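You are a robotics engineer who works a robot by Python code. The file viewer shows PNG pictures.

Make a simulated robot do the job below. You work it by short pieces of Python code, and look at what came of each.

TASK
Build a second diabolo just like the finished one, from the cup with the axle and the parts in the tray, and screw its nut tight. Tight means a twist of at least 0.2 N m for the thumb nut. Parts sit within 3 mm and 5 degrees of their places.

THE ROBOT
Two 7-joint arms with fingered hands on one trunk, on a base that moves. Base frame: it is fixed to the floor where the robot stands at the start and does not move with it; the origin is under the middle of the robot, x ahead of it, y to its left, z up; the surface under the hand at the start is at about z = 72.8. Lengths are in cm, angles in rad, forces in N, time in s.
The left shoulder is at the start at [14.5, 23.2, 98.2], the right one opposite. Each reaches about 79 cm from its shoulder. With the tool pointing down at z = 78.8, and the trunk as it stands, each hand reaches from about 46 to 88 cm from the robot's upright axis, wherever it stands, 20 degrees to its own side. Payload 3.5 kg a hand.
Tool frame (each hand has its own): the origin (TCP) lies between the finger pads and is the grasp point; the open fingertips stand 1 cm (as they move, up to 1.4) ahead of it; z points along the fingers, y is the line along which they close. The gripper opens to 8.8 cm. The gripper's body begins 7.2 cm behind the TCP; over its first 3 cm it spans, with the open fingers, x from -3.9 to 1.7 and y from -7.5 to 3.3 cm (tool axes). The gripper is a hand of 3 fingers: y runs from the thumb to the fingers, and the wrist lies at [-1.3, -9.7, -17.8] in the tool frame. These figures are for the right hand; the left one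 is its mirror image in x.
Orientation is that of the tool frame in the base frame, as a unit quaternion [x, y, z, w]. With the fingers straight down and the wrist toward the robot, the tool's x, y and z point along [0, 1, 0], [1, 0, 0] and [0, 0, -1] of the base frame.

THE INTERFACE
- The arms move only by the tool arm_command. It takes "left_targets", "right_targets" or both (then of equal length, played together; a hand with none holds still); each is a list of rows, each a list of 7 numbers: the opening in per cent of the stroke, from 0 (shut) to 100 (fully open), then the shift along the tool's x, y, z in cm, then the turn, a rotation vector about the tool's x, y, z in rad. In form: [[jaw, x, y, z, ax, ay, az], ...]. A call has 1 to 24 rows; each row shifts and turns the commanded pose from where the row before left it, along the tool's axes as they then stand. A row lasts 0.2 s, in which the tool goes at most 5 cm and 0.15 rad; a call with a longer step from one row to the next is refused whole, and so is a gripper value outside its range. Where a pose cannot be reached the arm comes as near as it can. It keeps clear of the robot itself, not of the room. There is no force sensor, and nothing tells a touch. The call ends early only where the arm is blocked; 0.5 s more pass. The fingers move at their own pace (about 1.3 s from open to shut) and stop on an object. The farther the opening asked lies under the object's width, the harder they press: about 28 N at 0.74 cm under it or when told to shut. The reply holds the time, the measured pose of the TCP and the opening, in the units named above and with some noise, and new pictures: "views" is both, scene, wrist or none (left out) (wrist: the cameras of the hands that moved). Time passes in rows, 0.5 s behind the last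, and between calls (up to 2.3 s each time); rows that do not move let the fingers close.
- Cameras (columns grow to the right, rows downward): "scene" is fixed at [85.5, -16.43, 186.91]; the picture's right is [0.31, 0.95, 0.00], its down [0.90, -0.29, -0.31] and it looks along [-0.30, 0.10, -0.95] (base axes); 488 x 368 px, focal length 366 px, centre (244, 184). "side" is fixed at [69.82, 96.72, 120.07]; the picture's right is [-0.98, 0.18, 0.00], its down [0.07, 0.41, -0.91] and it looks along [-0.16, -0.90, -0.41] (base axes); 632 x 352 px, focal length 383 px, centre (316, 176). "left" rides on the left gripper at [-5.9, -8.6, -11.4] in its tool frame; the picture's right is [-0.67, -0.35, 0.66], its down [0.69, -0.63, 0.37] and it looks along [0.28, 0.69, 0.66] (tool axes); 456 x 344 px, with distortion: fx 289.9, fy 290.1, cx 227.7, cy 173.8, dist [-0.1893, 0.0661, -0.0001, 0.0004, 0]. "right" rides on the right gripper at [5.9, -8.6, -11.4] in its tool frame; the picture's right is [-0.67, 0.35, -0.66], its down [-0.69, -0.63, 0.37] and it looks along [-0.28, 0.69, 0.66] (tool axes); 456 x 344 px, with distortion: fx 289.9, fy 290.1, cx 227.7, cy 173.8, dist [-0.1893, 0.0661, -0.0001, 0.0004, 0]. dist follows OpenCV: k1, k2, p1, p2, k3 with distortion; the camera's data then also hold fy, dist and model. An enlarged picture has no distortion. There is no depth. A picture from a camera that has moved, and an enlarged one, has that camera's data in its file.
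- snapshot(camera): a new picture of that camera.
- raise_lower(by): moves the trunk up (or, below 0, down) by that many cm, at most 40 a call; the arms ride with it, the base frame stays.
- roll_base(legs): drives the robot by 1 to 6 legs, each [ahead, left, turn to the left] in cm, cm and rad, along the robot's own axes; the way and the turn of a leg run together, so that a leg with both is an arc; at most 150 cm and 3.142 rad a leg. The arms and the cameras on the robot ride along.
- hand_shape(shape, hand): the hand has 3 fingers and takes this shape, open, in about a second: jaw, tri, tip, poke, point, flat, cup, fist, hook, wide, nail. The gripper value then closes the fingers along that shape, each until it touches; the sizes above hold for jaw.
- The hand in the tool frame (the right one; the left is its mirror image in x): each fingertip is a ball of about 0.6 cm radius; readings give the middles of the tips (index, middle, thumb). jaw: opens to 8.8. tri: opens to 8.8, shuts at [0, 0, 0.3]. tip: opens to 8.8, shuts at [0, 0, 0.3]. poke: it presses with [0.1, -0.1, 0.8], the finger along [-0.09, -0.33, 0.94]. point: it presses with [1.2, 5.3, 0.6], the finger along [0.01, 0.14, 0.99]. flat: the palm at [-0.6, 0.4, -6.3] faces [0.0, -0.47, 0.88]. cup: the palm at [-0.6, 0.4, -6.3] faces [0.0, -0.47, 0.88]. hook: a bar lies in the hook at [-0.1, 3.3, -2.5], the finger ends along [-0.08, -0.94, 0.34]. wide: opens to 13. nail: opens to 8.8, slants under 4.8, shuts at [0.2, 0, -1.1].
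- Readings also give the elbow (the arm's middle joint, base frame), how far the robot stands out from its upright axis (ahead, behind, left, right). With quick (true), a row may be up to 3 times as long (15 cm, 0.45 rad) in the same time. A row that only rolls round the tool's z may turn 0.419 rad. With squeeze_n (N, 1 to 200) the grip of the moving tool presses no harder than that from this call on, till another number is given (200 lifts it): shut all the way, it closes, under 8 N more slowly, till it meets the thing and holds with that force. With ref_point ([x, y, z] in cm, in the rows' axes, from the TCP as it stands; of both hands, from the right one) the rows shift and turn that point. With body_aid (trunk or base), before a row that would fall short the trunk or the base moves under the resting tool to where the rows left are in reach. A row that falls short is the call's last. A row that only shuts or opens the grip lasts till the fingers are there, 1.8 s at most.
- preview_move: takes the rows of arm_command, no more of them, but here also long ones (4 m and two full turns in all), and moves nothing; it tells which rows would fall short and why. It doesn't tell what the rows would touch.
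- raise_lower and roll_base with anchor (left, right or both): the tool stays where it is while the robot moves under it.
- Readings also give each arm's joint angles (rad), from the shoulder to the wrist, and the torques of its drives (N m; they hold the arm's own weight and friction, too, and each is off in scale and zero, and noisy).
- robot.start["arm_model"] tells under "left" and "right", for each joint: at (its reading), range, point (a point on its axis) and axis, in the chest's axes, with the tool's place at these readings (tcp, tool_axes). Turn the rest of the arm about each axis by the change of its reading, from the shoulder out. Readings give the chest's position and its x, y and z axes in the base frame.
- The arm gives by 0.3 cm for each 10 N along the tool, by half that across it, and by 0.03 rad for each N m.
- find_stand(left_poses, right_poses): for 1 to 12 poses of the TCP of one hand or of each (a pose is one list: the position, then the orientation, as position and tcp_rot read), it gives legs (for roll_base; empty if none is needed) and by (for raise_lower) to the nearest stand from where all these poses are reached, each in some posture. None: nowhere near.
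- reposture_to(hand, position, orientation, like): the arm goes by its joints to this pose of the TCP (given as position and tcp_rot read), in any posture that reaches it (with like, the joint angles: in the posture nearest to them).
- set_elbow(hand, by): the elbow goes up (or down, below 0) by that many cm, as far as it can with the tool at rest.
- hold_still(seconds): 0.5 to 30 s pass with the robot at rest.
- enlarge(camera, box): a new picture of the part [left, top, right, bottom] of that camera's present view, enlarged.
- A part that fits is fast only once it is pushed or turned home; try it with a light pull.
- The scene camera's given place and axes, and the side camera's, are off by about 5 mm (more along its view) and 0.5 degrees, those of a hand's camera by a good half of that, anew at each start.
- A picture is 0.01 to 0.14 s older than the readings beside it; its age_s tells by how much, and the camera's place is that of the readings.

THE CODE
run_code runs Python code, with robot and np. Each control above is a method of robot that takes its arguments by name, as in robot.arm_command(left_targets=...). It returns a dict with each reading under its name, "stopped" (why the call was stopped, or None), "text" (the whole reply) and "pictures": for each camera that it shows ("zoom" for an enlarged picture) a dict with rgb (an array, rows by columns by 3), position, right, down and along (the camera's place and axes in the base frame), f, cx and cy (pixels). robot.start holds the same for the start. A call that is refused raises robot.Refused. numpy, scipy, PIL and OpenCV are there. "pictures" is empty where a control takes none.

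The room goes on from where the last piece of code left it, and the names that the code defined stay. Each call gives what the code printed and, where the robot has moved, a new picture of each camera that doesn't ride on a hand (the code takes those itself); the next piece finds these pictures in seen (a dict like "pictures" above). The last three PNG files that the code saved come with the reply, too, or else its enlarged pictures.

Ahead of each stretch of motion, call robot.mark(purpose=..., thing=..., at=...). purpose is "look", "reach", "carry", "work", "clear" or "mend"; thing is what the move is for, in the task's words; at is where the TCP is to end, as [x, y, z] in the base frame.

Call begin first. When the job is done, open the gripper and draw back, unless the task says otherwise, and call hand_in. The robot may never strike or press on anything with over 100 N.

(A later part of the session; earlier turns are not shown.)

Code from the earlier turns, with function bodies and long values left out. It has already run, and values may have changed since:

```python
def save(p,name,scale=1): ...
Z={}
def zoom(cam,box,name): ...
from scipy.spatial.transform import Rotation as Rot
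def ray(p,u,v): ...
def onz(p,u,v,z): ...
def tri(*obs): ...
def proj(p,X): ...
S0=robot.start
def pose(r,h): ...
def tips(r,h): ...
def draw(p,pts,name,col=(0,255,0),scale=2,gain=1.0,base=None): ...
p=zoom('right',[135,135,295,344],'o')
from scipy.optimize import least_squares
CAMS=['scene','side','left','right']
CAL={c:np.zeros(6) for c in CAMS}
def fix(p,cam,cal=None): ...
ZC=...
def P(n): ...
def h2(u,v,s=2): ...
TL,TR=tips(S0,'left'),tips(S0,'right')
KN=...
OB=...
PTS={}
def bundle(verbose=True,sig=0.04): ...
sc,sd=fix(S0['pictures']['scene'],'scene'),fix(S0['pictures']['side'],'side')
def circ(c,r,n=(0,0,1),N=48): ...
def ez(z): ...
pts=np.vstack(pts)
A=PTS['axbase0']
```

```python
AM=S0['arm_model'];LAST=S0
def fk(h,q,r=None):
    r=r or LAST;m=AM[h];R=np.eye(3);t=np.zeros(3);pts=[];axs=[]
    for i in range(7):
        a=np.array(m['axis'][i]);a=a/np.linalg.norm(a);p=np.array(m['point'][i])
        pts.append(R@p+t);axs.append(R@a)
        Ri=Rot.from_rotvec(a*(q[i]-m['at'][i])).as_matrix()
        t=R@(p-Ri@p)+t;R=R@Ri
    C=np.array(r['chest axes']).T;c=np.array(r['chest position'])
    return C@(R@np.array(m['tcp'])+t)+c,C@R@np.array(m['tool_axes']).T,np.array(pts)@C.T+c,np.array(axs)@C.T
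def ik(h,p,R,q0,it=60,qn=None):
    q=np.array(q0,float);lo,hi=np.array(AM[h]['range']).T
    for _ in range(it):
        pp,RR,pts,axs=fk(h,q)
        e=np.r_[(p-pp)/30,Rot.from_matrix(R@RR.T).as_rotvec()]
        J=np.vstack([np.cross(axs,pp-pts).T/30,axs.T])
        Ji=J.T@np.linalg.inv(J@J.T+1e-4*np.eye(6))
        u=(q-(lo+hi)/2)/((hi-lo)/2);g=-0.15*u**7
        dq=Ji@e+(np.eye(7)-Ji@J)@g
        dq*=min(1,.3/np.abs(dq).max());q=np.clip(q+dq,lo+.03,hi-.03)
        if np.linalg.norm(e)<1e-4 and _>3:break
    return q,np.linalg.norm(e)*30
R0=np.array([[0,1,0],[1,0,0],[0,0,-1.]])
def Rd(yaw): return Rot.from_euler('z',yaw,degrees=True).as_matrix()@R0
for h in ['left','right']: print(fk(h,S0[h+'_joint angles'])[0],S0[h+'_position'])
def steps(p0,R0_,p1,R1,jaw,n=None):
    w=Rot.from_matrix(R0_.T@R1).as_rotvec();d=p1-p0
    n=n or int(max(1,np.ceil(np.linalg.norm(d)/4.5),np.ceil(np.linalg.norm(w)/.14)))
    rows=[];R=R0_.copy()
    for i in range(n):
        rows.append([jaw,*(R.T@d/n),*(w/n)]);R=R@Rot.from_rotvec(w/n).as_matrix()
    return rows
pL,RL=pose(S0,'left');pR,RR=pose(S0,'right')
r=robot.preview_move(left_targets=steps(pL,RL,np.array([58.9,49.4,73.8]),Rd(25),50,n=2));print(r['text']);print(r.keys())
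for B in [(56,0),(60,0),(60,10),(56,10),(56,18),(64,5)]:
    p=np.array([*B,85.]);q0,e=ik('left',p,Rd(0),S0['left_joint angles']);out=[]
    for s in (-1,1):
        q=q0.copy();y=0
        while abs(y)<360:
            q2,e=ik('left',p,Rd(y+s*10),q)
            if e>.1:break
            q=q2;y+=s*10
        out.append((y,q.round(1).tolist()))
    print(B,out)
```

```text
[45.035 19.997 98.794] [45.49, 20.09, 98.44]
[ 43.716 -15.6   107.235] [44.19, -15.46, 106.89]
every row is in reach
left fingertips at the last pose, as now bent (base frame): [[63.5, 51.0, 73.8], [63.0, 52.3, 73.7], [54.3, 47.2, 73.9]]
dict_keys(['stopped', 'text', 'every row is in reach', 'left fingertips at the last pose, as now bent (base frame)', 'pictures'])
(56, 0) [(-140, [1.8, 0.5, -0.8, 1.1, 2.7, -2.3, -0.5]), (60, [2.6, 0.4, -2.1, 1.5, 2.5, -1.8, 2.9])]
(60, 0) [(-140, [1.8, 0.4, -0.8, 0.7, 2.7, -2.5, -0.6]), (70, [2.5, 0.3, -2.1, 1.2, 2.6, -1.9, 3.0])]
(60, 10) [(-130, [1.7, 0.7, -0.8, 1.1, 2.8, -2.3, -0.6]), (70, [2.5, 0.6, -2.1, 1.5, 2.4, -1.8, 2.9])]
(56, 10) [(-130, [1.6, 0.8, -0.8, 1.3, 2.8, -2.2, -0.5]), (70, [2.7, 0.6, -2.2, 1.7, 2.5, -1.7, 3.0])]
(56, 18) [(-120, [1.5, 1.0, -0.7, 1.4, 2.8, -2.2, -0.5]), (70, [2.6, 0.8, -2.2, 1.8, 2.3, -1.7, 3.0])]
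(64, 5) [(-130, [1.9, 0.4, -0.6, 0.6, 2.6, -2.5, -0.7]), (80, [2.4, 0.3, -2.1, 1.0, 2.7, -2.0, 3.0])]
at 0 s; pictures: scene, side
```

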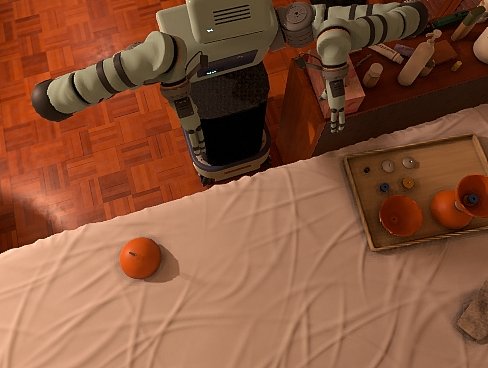

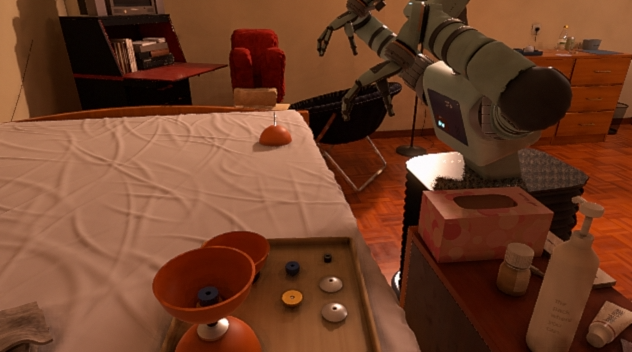

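```python
from scipy.spatial.transform import Slerp
from scipy.interpolate import PchipInterpolator
CMD={h:[*pose(S0,h),100.] for h in ['left','right']}
def curve(h,wps,v=4.2,w=.125,n=None):
    # wps: list of (pos,R,jaw); None keeps the one before
    ks=[list(CMD[h])]
    for p,R,j in wps: ks.append([ks[-1][0] if p is None else np.array(p,float),ks[-1][1] if R is None else R,ks[-1][2] if j is None else j])
    L=[0]
    for a,b in zip(ks,ks[1:]): L.append(L[-1]+max(np.linalg.norm(b[0]-a[0])/v,Rot.from_matrix(a[1].T@b[1]).magnitude()/w,1e-3))
    L=np.array(L);fp=PchipInterpolator(L,np.array([k[0] for k in ks]));fr=Slerp(L,Rot.from_matrix([k[1] for k in ks]))
    N=n or int(np.ceil(L[-1]+min(2,L[-1]*.6)))
    while True:
        sp=np.minimum(np.minimum(np.arange(1,N+1),np.arange(N,0,-1))/2.6,1);s=np.minimum(np.cumsum(sp)/sp.sum()*L[-1],L[-1])
        out=[(fp(x),fr(x).as_matrix(),float(np.interp(x,L,[k[2] for k in ks]))) for x in s]
        seq=[ks[0]]+out
        ok=all(np.linalg.norm(b[0]-a[0])<4.95 and Rot.from_matrix(a[1].T@b[1]).magnitude()<.148 for a,b in zip(seq,seq[1:]))
        if ok: return out
        N+=1
def torows(h,seq):
    p,R,_=CMD[h];rows=[]
    for p1,R1,j in seq:
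        rows.append([float(np.clip(j,0,100)),*map(float,R.T@(p1-p)),*map(float,Rot.from_matrix(R.T@R1).as_rotvec())]);p,R=p1,R1
    return rows
def report(r,hs=('left','right')):
    print('t',r['time'],'stopped',r['stopped'])
    for h in hs:
        p,R=pose(r,h);print(h,p,'err',p-CMD[h][0],'rot',np.degrees(Rot.from_matrix(R@CMD[h][1].T).as_rotvec()).round(2),'gap',r[h+'_finger_gap'],'tips',r[h+'_fingertips'],'elbow',r[h+'_elbow'],'q',r[h+'_joint angles'],'tq',r[h+'_joint torques'])
def play(seqs,preview=False,quiet=False,**kw):
    global LAST
    N=max(len(s) for s in seqs.values());seqs={h:list(s)+[s[-1]]*(N-len(s)) for h,s in seqs.items()}
    if preview:
        r=robot.preview_move(**{h+'_targets':torows(h,s)[:24] for h,s in seqs.items()});print(N,'rows:',r['text']);return r
    for i in range(0,N,24):
        r=robot.arm_command(**{h+'_targets':torows(h,s[i:i+24]) for h,s in seqs.items()},**kw);LAST=r
        for h,s in seqs.items(): CMD[h]=list(s[i:i+24][-1])
        if r['stopped']: print(r['text']);break
    if not quiet: report(r,list(seqs))
    return r
def go(preview=False,v=4.2,w=.125,quiet=False,n=None,**kw):
    hs={h:kw.pop(h) for h in ['left','right'] if h in kw}
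    seqs={h:curve(h,x,v,w,n) for h,x in hs.items()}
    N=max(len(s) for s in seqs.values());seqs={h:curve(h,x,v,w,N) for h,x in hs.items()}
    return play(seqs,preview,quiet,**kw)
def shot(cam,name,box=None,X=None,half=40,gain=1.5,pts=None,scale=2):
    if X is not None:
        q=robot.snapshot(camera=cam)['pictures'][cam];u,v=proj(fix(q,cam),X)[0];H,W=q['rgb'].shape[:2];hv=half*H/W
        u=np.clip(u,half,W-half);v=np.clip(v,hv,H-hv);box=[int(u-half),int(v-hv),int(u+half),int(v+hv)]
    p=robot.enlarge(camera=cam,box=box)['pictures']['zoom'] if box is not None else robot.snapshot(camera=cam)['pictures'][cam]
    Z[name]=p;ZC[name]=cam;draw(P(name),pts,name+'.png',gain=gain,scale=scale);return P(name)
A=PTS['axtop0']
wp=[([A[0],A[1],87.5],Rd(-25),45)]
go(right=wp,preview=True)
robot.mark(purpose='reach',thing='cup with the axle',at=[A[0],A[1],81.5])
r=go(right=[([A[0]-1,A[1]+1.5,92.5],Rd(-23),50)]+wp)
shot('right','r1',pts=np.vstack([A,PTS['axbase0']]));shot('right','r1z',X=(A+PTS['axbase0'])/2,half=50,pts=np.vstack([A,PTS['axbase0']]),gain=1.2)
shot('side','s1',X=A,half=55,pts=np.vstack([A,tips(r,'right')]))
```

```text
11 rows: every row is in reach
right fingertips at the last pose, as now bent (base frame): [[66.3, -44.2, 87.5], [65.8, -45.5, 87.4], [57.2, -40.4, 87.6]]
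t 3.7 stopped None
right [ 61.69 -42.55  87.71] err [-0.064 -0.068  0.21 ] rot [ 0.28 -0.23  0.09] gap 3.89 tips [[0.48, 2.56, 0.3], [-0.92, 2.58, 0.39], [-0.02, -2.72, 0.32]] elbow [25.39, -50.69, 105.24] q [1.799, 1.709, -1.33, 1.777, -2.264, 1.391, -2.494] tq [9.73, 4.79, 6.24, -1.12, -0.22, -0.17, 0.0]
at 4 s; pictures: scene, side, r1.png, r1z.png, s1.png
```

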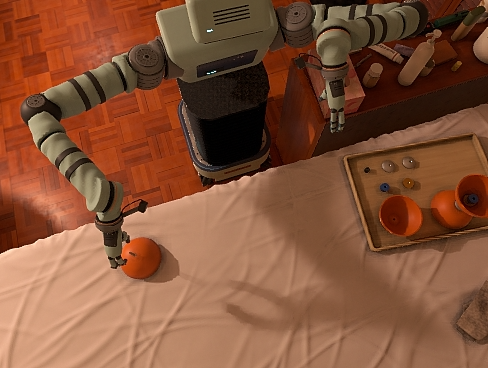

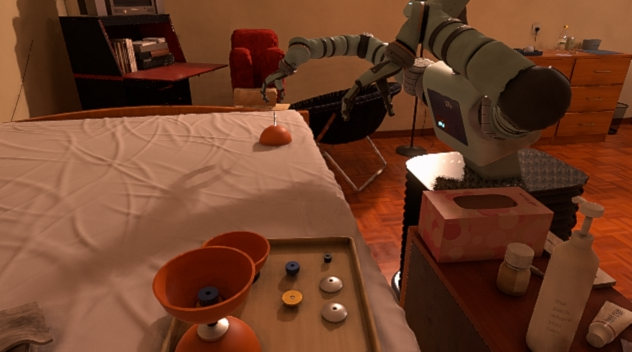

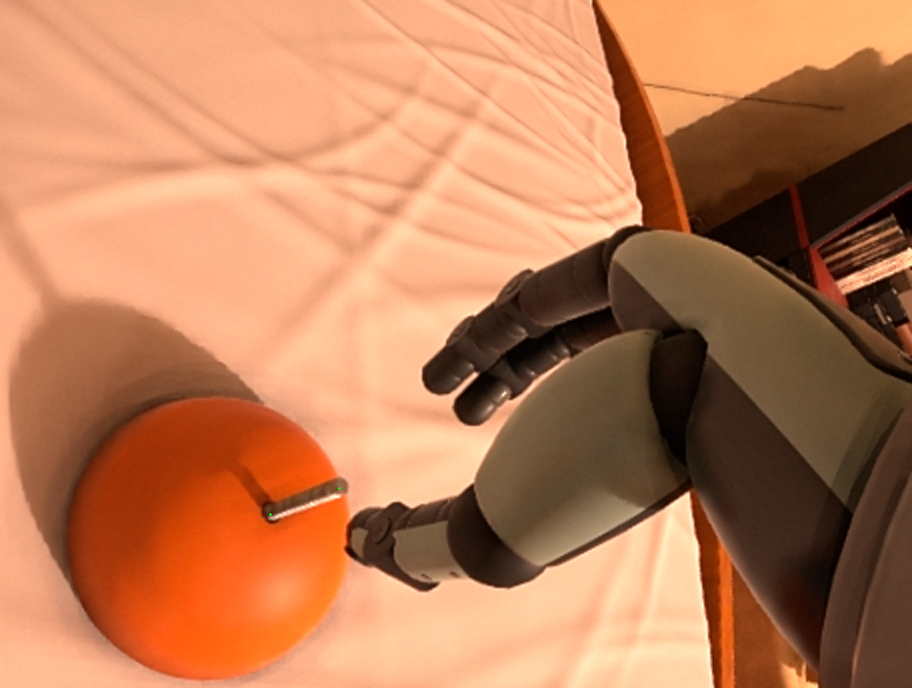

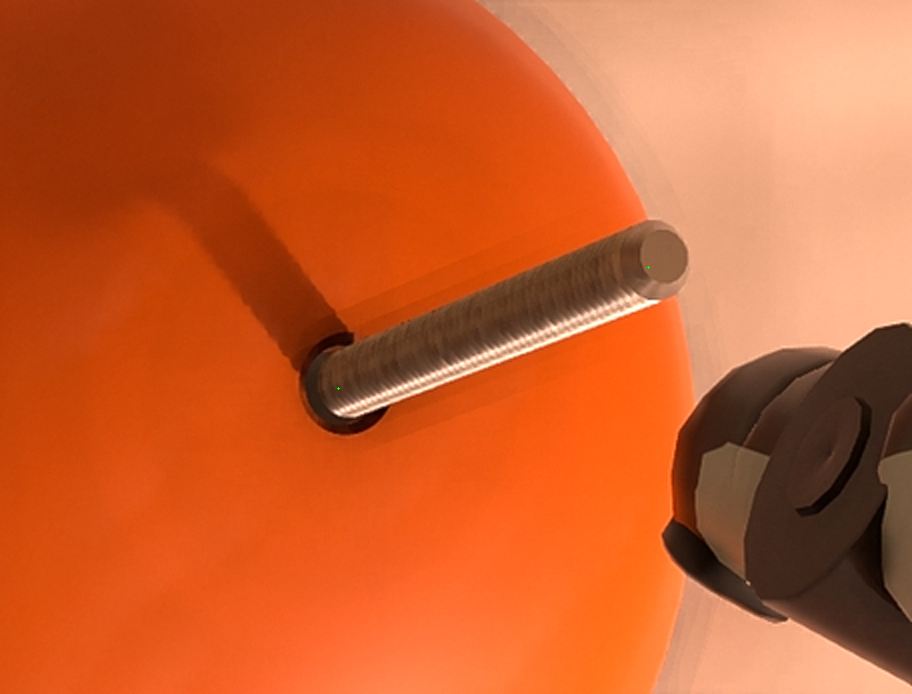

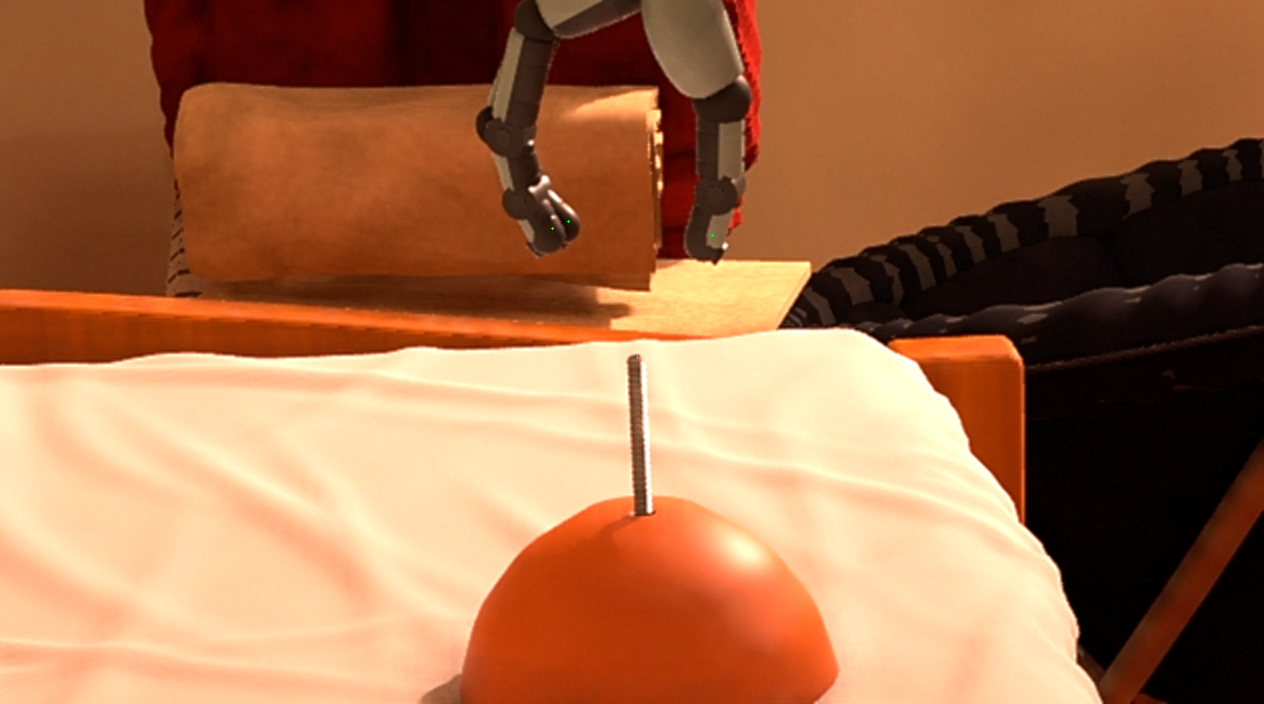

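```python
OB['axtop0'].append(('r1z',*h2(662,258)));OB['axbase0'].append(('r1z',*h2(345,383)))
T=tips(LAST,'right');KN+=[('s1',T[0],h2(546,232),.12),('s1',T[2],h2(706,238),.12)]
bundle(False);print(PTS,CAL)
A=PTS['axtop0'];R=Rd(-25)
g=np.array([A[0],A[1],81.2])-R@np.array([-.17,0,0])+np.array([.05,.05,0])
go(right=[(g,R,22)],v=2.5)
def grip(h,j,n=1,**kw):
    return play({h:[(CMD[h][0],CMD[h][1],j)]*n},**kw)
r=grip('right',0,squeeze_n=18)
GZ=pose(r,'right')[0][2]
shot('right','r2',X=A-ez(2),half=70);shot('side','s2',X=A-ez(3),half=55)
```

```text
{'spacer': array([57.139, 34.856, 74.217]), 'hub1': array([58.042, 42.332, 74.219]), 'hub2': array([58.896, 49.295, 74.277]), 'nut': array([64.476, 37.499, 74.834]), 'washer': array([65.472, 45.422, 74.264]), 'axtop0': array([ 61.685, -42.438,  83.359]), 'axbase0': array([ 61.704, -42.417,  78.131]), 'mnut': array([77.473, 55.019, 85.316])} {'scene': array([-0.043, -0.175,  0.79 ,  0.005, -0.002,  0.002]), 'side': array([-0.207, -0.202, -0.071, -0.002, -0.006,  0.002]), 'left': array([ 0.195,  0.145,  0.078, -0.   ,  0.003, -0.   ]), 'right': array([ 0.039,  0.111,  0.057, -0.001, -0.   , -0.001])}
t 5.1 stopped None
right [ 61.86 -42.31  81.31] err [ 0.053 -0.076  0.11 ] rot [ 0.28 -0.23  0.09] gap 2.04 tips [[0.54, 1.14, 0.24], [-0.9, 1.53, 0.2], [0.11, -0.98, 0.13]] elbow [26.21, -50.67, 104.21] q [1.716, 1.676, -1.419, 1.805, -2.318, 1.225, -2.318] tq [9.59, 5.4, 6.54, -1.02, -0.24, -0.15, -0.02]
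t 6.4 stopped None
right [ 61.86 -42.31  81.31] err [ 0.053 -0.076  0.11 ] rot [ 0.28 -0.23  0.09] gap 0.01 tips [[0.44, -0.03, 0.19], [-0.9, 0.65, 0.21], [0.07, -0.54, 0.2]] elbow [26.21, -50.67, 104.21] q [1.716, 1.676, -1.419, 1.805, -2.318, 1.225, -2.318] tq [9.23, 5.61, 6.56, -1.43, -0.31, -0.28, 0.01]
at 6 s; pictures: scene, side, r2.png, s2.png
```

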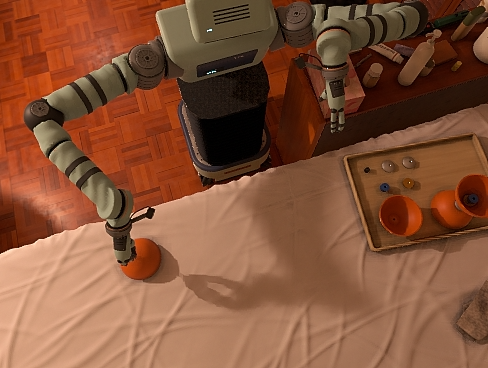

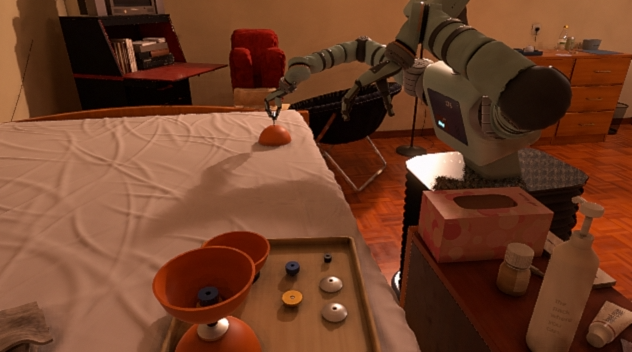

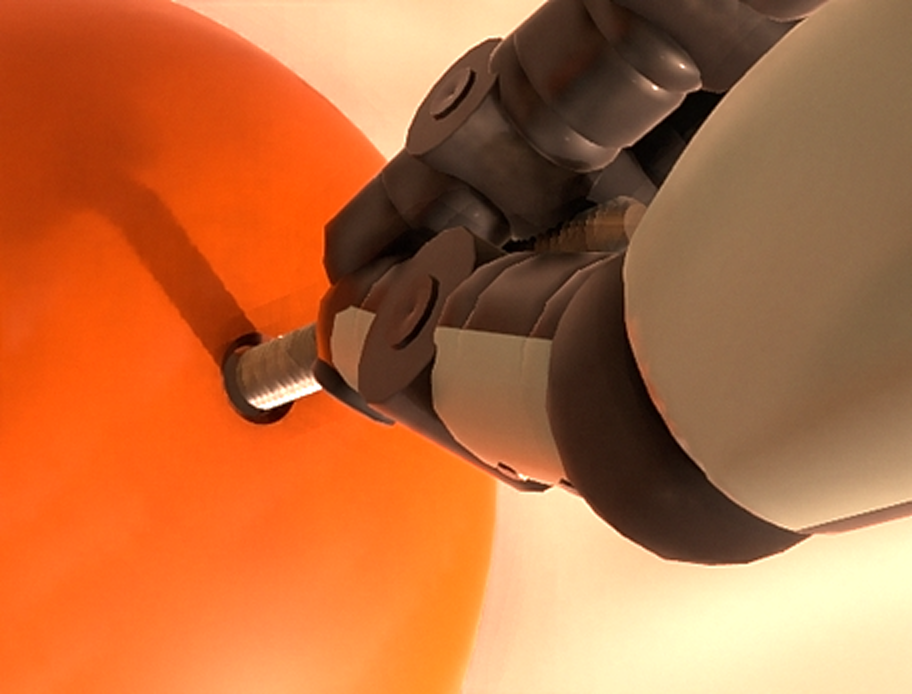

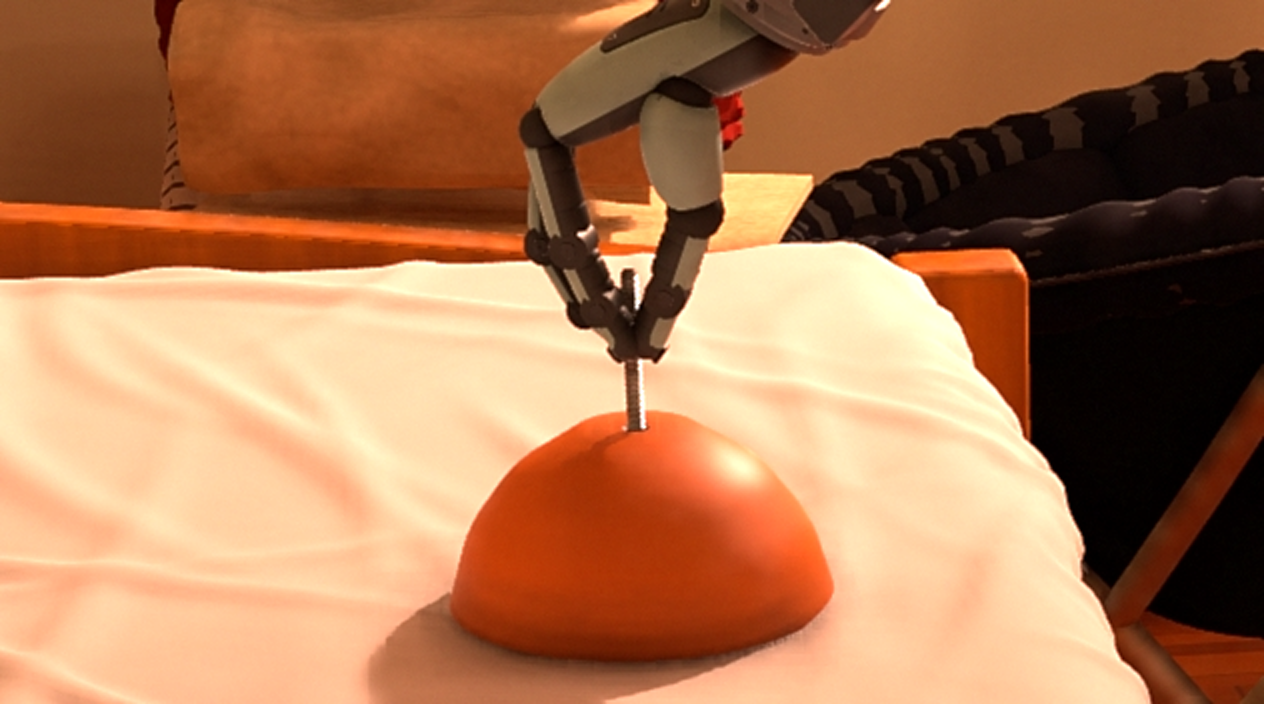

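```python
B=np.array([60.,4.,0])
robot.mark(purpose='carry',thing='cup with the axle',at=[60,4,81.3])
r=go(right=[(CMD['right'][0]+ez(1.6),None,0)],v=.9)
A=PTS['axtop0']
shot('right','r3',X=A-ez(1),half=70,pts=np.vstack([A,PTS['axbase0'],tips(r,'right')]));shot('side','s3',X=A-ez(4),half=55,pts=np.vstack([A,PTS['axbase0'],tips(r,'right')]))
```

```text
t 7.5 stopped None
right [ 61.85 -42.3   82.97] err [ 0.043 -0.066  0.17 ] rot [ 0.28 -0.23  0.09] gap 0.01 tips [[0.58, -0.11, 0.26], [-0.99, 0.54, 0.28], [0.07, -0.17, 0.06]] elbow [25.63, -50.59, 104.59] q [1.744, 1.688, -1.403, 1.803, -2.299, 1.265, -2.361] tq [10.0, 4.87, 6.77, -1.3, -0.23, -0.32, 0.07]
at 7 s; pictures: scene, side, r3.png, s3.png
```

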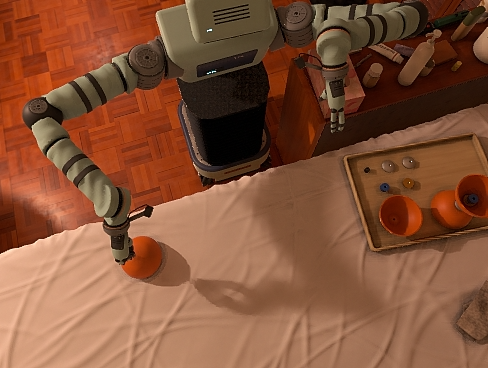

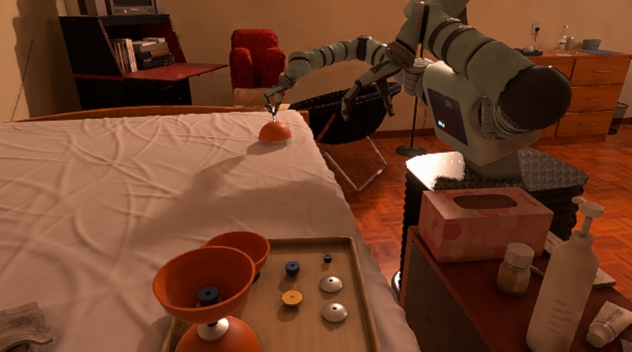

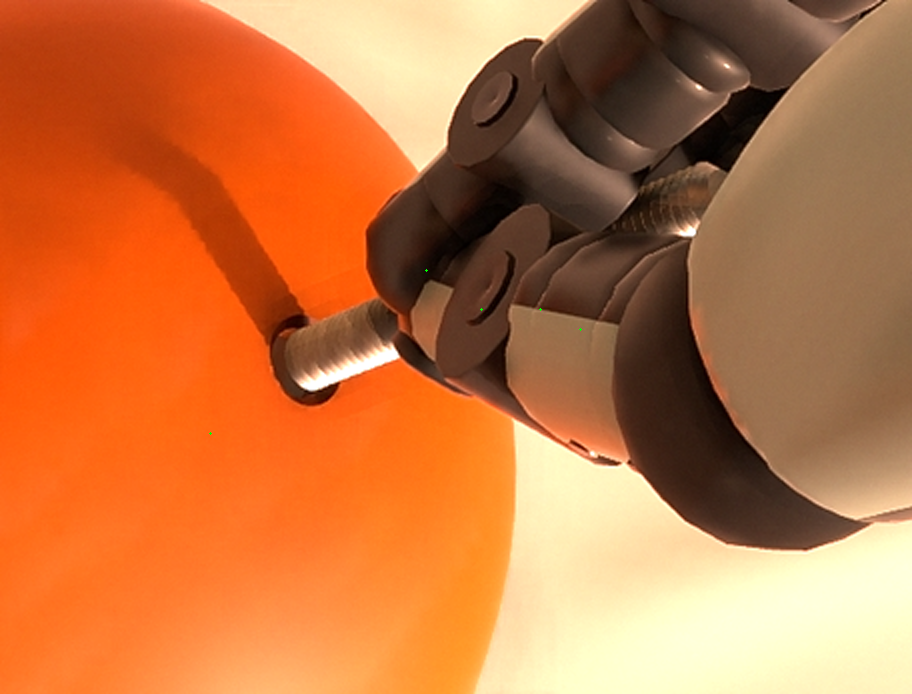

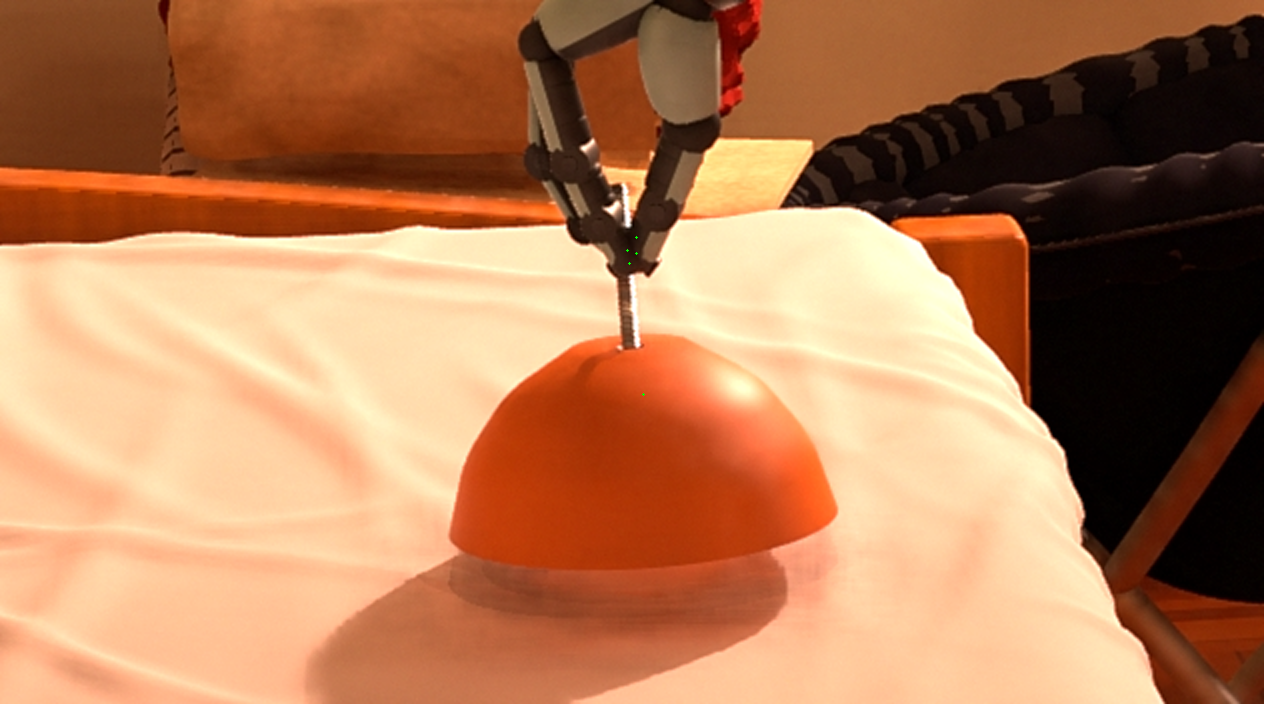

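```python
p=CMD['right'][0]
wp=[([61.4,-34,83.2],Rd(-19),0),([60.2,-1,83.2],Rd(2),0),([60,4,82.6],Rd(4),0)]
go(right=wp,v=3,preview=True)
r=go(right=wp,v=3)
shot('side','s4',X=np.array([60,4,78.5]),half=60,pts=tips(r,'right'))
```

```text
18 rows: every row is in reach
right fingertips at the last pose, as now bent (base frame): [[59.8, 4.5, 82.6], [60.5, 3.0, 82.5], [59.7, 3.9, 82.7]]
t 12.3 stopped None
right [59.92  3.99 82.82] err [-0.08 -0.01  0.22] rot [ 0.25 -0.07 -0.03] gap 0.01 tips [[0.38, -0.16, 0.04], [-0.89, 0.23, 0.0], [-0.28, 0.06, 0.05]] elbow [44.1, -26.2, 103.85] q [2.073, 0.649, -1.447, 1.689, -2.534, 1.63, -2.114] tq [15.41, 4.89, 6.37, -0.95, -0.42, -0.16, 0.06]
at 12 s; pictures: scene, side, s4.png
```

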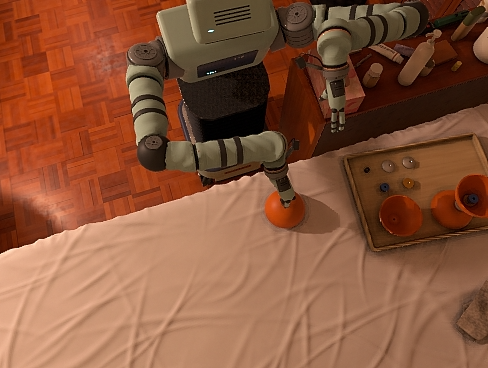

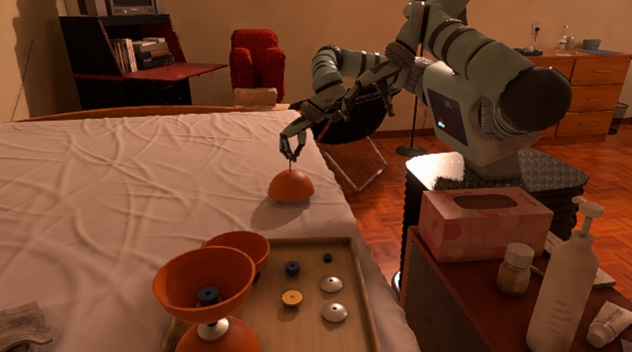

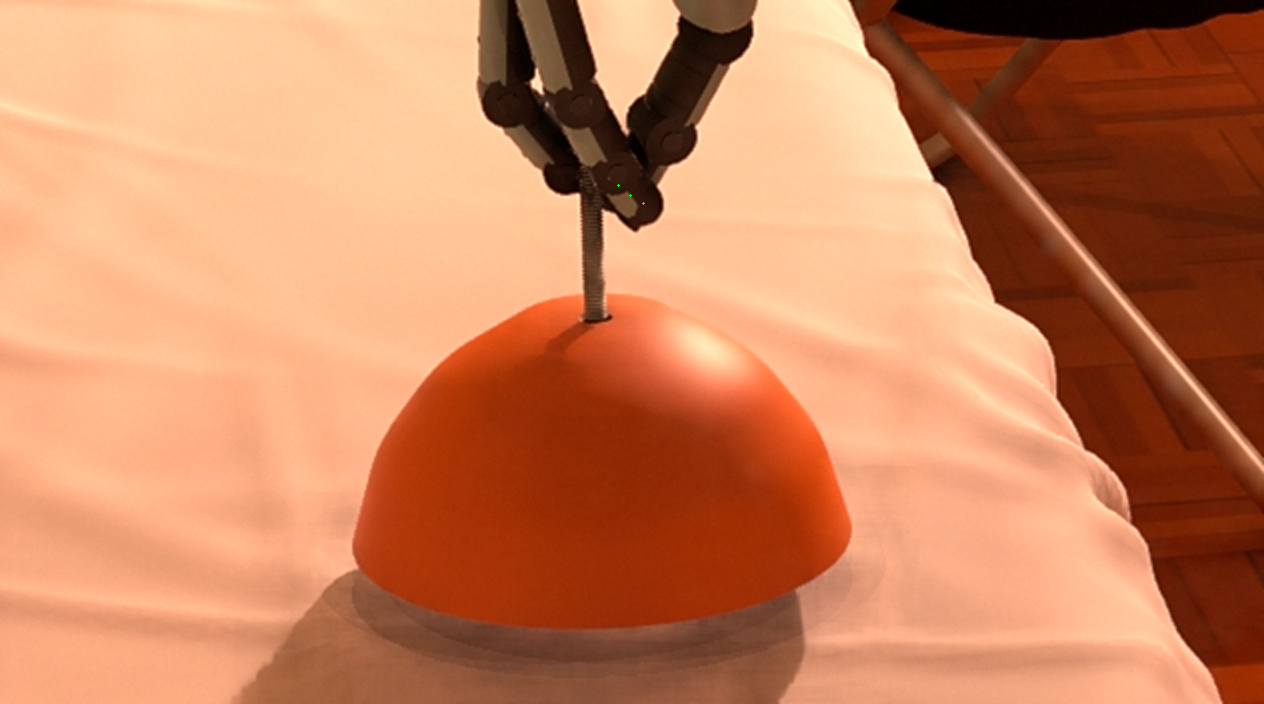

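```python
r=go(right=[([60,4,81.3],None,0)],v=.7)
robot.mark(purpose='clear',thing='cup with the axle',at=[60,-16,87])
r=grip('right',45)
shot('right','r5',X=np.array([60.5,4,80]),half=70);shot('side','s5',X=np.array([60,4,78.5]),half=60,pts=tips(r,'right'))
go(right=[([60,4,87],None,45),([60,-16,87],Rd(72),70)],preview=True)
```

```text
t 13.3 stopped None
right [59.92  3.95 81.73] err [-0.08 -0.05  0.43] rot [-0.16 -0.01 -0.03] gap 0.01 tips [[0.38, -0.16, 0.04], [-0.89, 0.23, 0.0], [-0.28, 0.06, 0.05]] elbow [44.14, -25.74, 103.08] q [2.047, 0.635, -1.447, 1.684, -2.564, 1.635, -2.115] tq [13.65, 4.85, 4.87, -1.68, -0.06, 0.3, -0.08]
t 14.8 stopped None
right [59.91  3.99 81.49] err [-0.09 -0.01  0.19] rot [-0.16 -0.01 -0.03] gap 4.5 tips [[0.5, 3.08, 0.25], [-0.92, 3.03, 0.24], [0.0, -2.73, 0.19]] elbow [44.25, -26.0, 103.1] q [2.044, 0.637, -1.449, 1.684, -2.564, 1.634, -2.114] tq [14.79, 4.07, 6.51, -1.33, -0.38, -0.26, 0.0]
13 rows: right hand would fall short: row 9, 10, 11, 12, 13 (row 9: joint 7 at its end (1 is at the shoulder); short by 0.7 cm and 0.035 rad; another posture of the arm reaches the last pose; with body_aid the robot looks for a place from which the rows are in reach)
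right fingertips at the last pose, as now bent (base frame): [[60.2, -13.4, 86.9], [61.6, -13.8, 86.9], [59.1, -18.6, 87.0]]
at 15 s; pictures: scene, side, r5.png, s5.png
```

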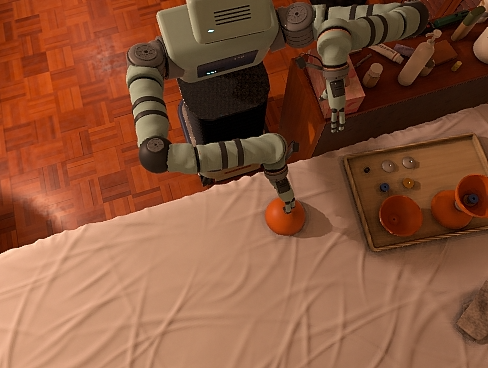

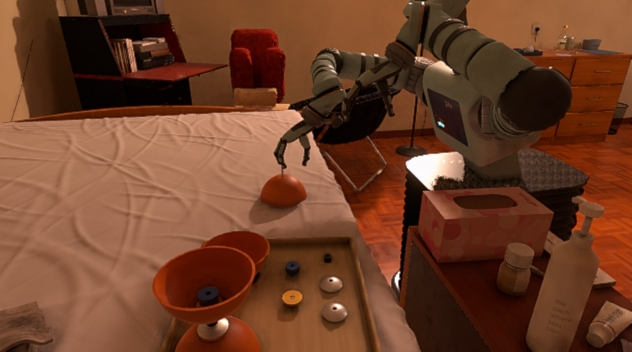

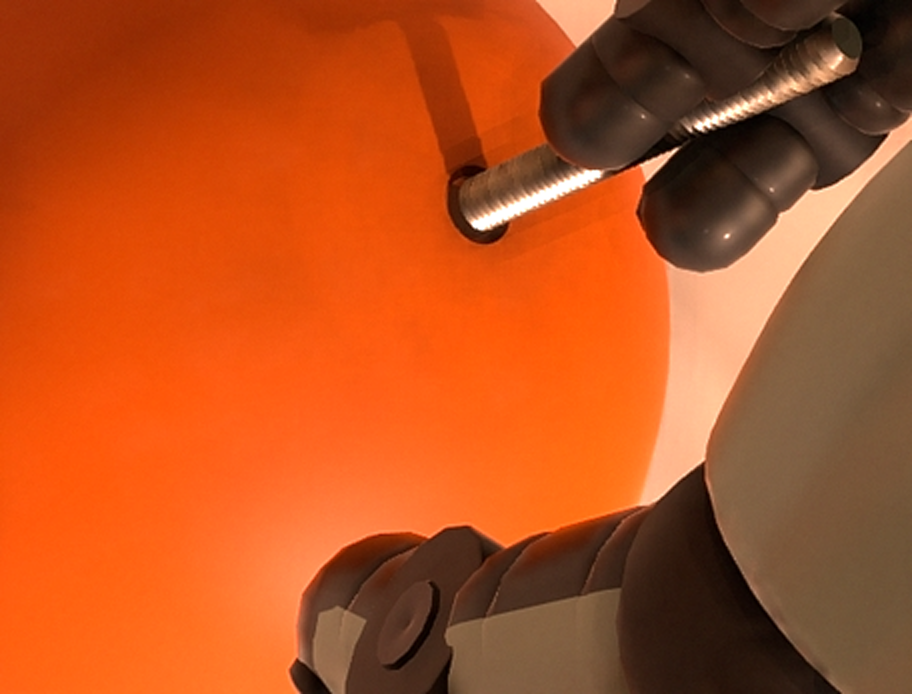

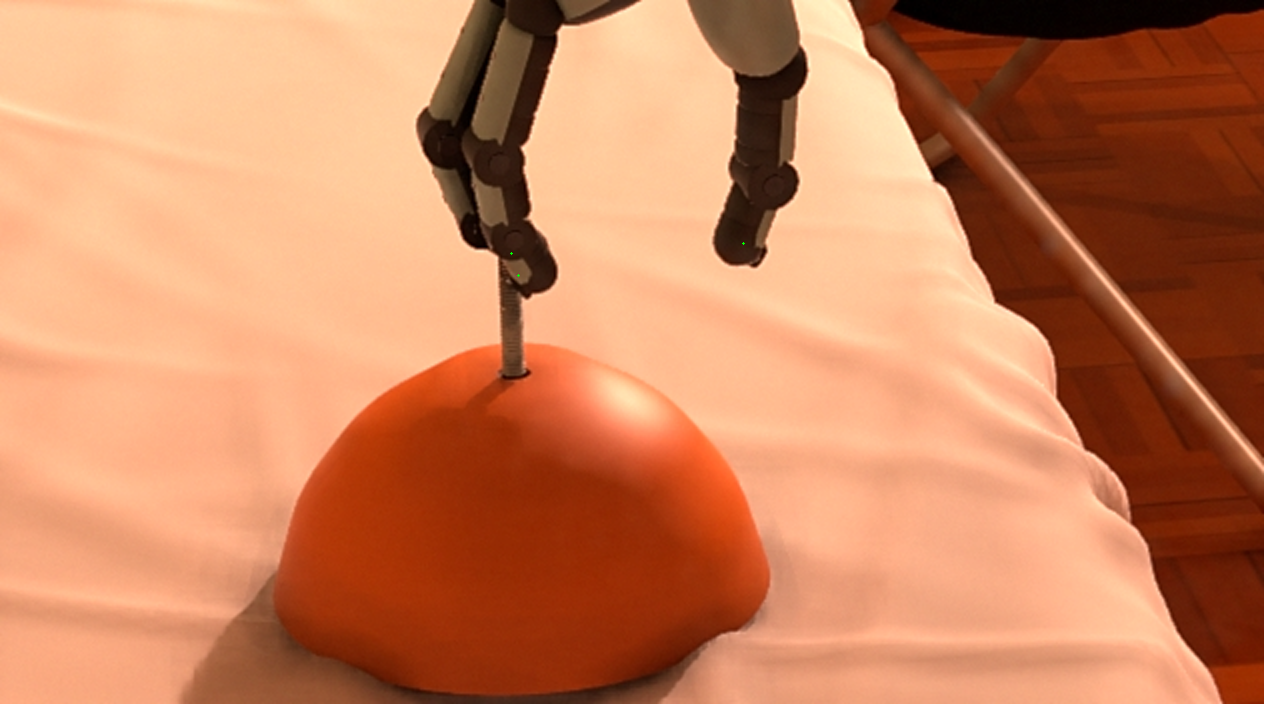

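```python
shot('scene','c5',X=np.array([63,4,82]),half=30);shot('side','s5b',X=np.array([63,4,82]),half=40)
X,e=tri((P('r5'),*h2(483,204)),(P('s5'),*h2(514,373)));p,R=pose(LAST,'right');print(X,e,R.T@(X-p))
def yawrange(h,p,q):
    q0,e=ik(h,p,Rd(0),q);out=[]
    for s in (-1,1):
        q=q0.copy();y=0
        while abs(y)<360:
            q2,e=ik(h,p,Rd(y+s*10),q)
            if e>.1:break
            q=q2;y+=s*10
        out.append((y,q.round(1).tolist()))
    return out
for p in [(62,4,85.),(60,-16,87.)]: print(yawrange('right',np.array(p),LAST['right_joint angles']))
```

```text
[63.092  4.042 78.277] [0.016 0.016] [-0.159  3.179  3.213]
[(-80, [2.4, 0.0, -2.0, 0.6, -2.0, 2.3, -1.7]), (50, [2.2, 0.8, -1.6, 1.5, -1.7, 0.9, -3.0])]
[(-330, [1.3, 1.0, -0.4, 1.9, -2.6, 1.9, 3.0]), (30, [2.0, 1.4, -1.5, 1.9, -1.9, 1.1, -2.8])]
at 15 s; pictures: c5.png, s5b.png
```

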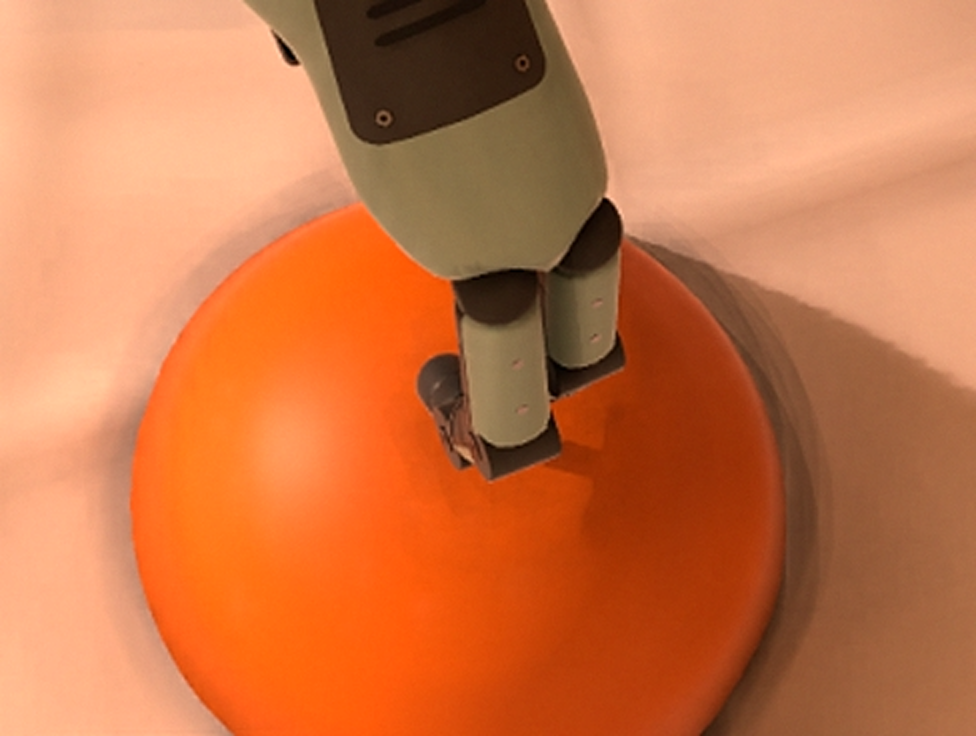

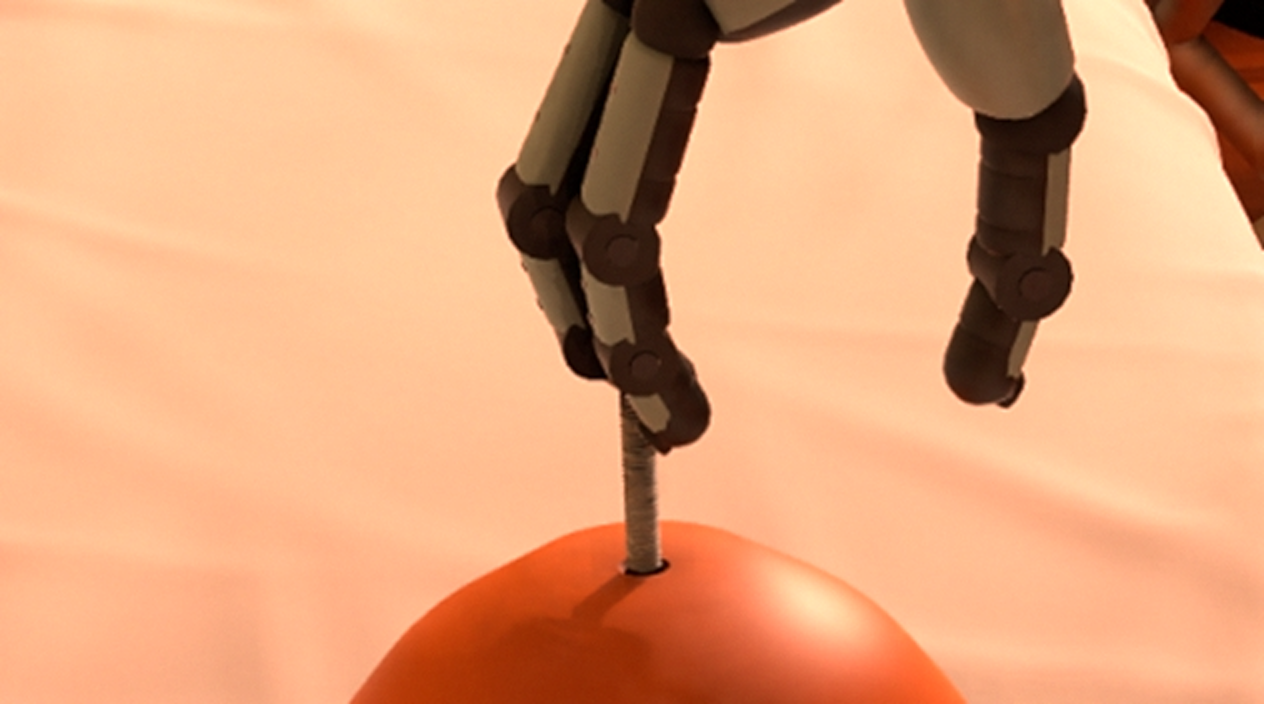

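```python
r=go(right=[(CMD['right'][0]+ez(.9),None,45)],v=.5)
shot('side','s6',box=[250,150,320,215]);
u=proj(P('s6'),X);print(u*2+.5)
draw(P('s6'),np.vstack([X,circ([X[0],X[1],72.4],6.25)]),'s6.png',gain=1.5)
```

```text
t 16.1 stopped None
right [59.89  3.92 82.35] err [-0.11 -0.08  0.15] rot [-0.17  0.16 -0.11] gap 4.03 tips [[0.46, 2.55, 0.31], [-0.93, 2.54, 0.3], [-0.04, -2.62, 0.19]] elbow [44.3, -26.41, 103.64] q [2.059, 0.642, -1.443, 1.682, -2.548, 1.641, -2.126] tq [15.55, 4.32, 6.66, -1.56, -0.36, -0.27, -0.01]
[[608.303 287.387]]
at 17 s; pictures: scene, side, s6.png
```

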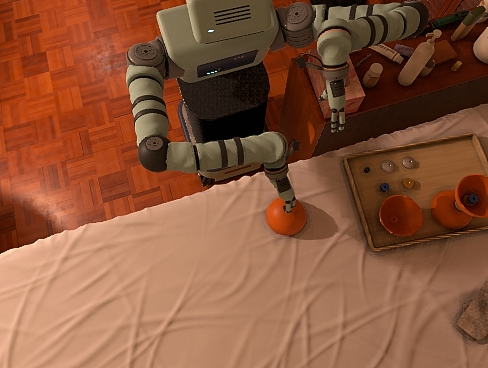

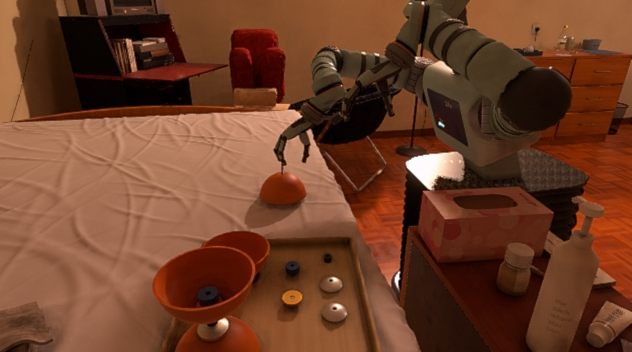

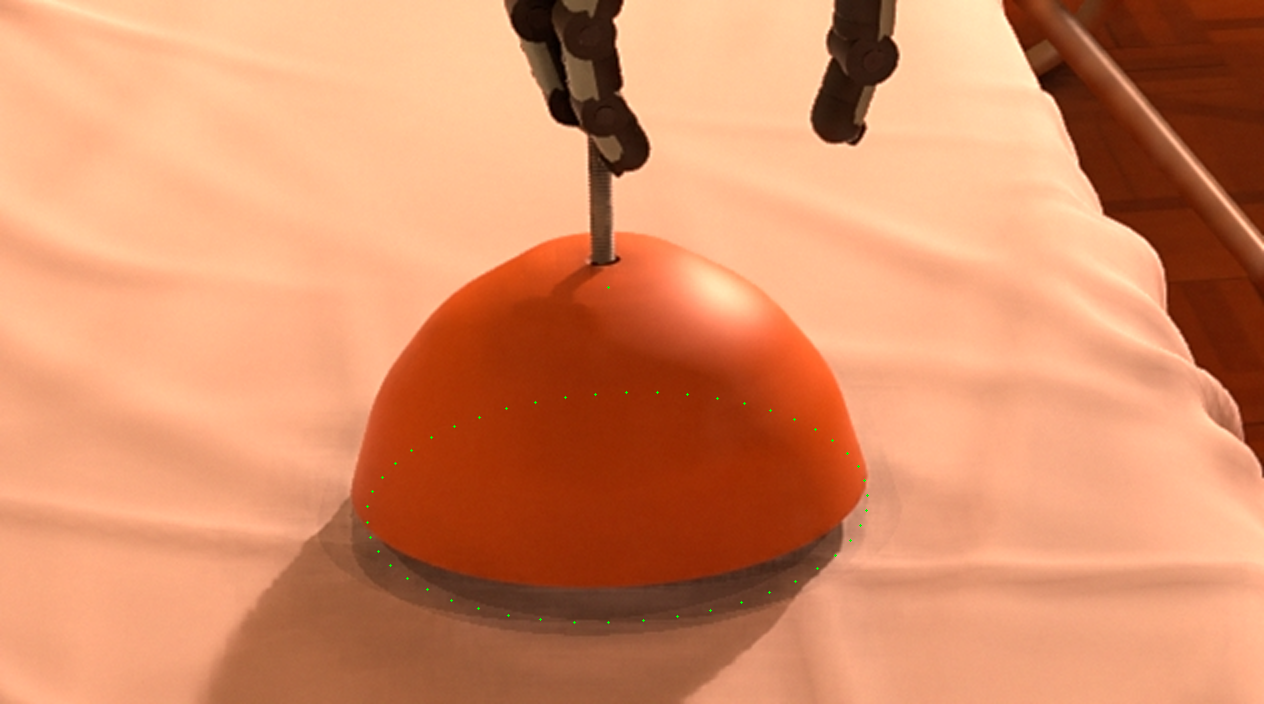

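```python
robot.mark(purpose='reach',thing='hub',at=[58.04,42.33,73.0])
r=robot.hand_shape(shape='nail',hand='left');LAST=r;report(r)
shot('side','s7',box=[250,150,320,215],pts=np.vstack([X,circ([X[0],X[1],72.4],6.25)]))
shot('side','s7b',box=[325,60,415,135],pts=tips(r,'left'),gain=2);shot('left','l7',pts=tips(r,'left'))
```

```text
t 19.1 stopped None
left [45.44 20.23 98.4 ] err [-0.05  0.14 -0.04] rot [-0.08  0.08  0.  ] gap 8.59 tips [[-0.06, 4.71, 0.23], [0.64, -0.31, -3.58], [0.02, -5.06, 0.12]] elbow [29.16, 47.96, 107.78] q [1.941, 1.536, -0.771, 2.361, 2.318, -2.086, 2.018] tq [6.5, 1.05, 2.6, -2.57, -0.45, 0.04, -0.03]
right [59.89  3.93 82.35] err [-0.11 -0.07  0.15] rot [-0.17  0.16 -0.03] gap 3.91 tips [[0.5, 2.64, 0.34], [-1.03, 2.61, 0.39], [-0.04, -2.62, 0.19]] elbow [44.3, -26.41, 103.64] q [2.059, 0.642, -1.443, 1.682, -2.548, 1.641, -2.126] tq [15.62, 4.39, 6.54, -1.16, -0.41, -0.23, 0.01]
at 20 s; pictures: scene, side, s7.png, s7b.png, l7.png
```

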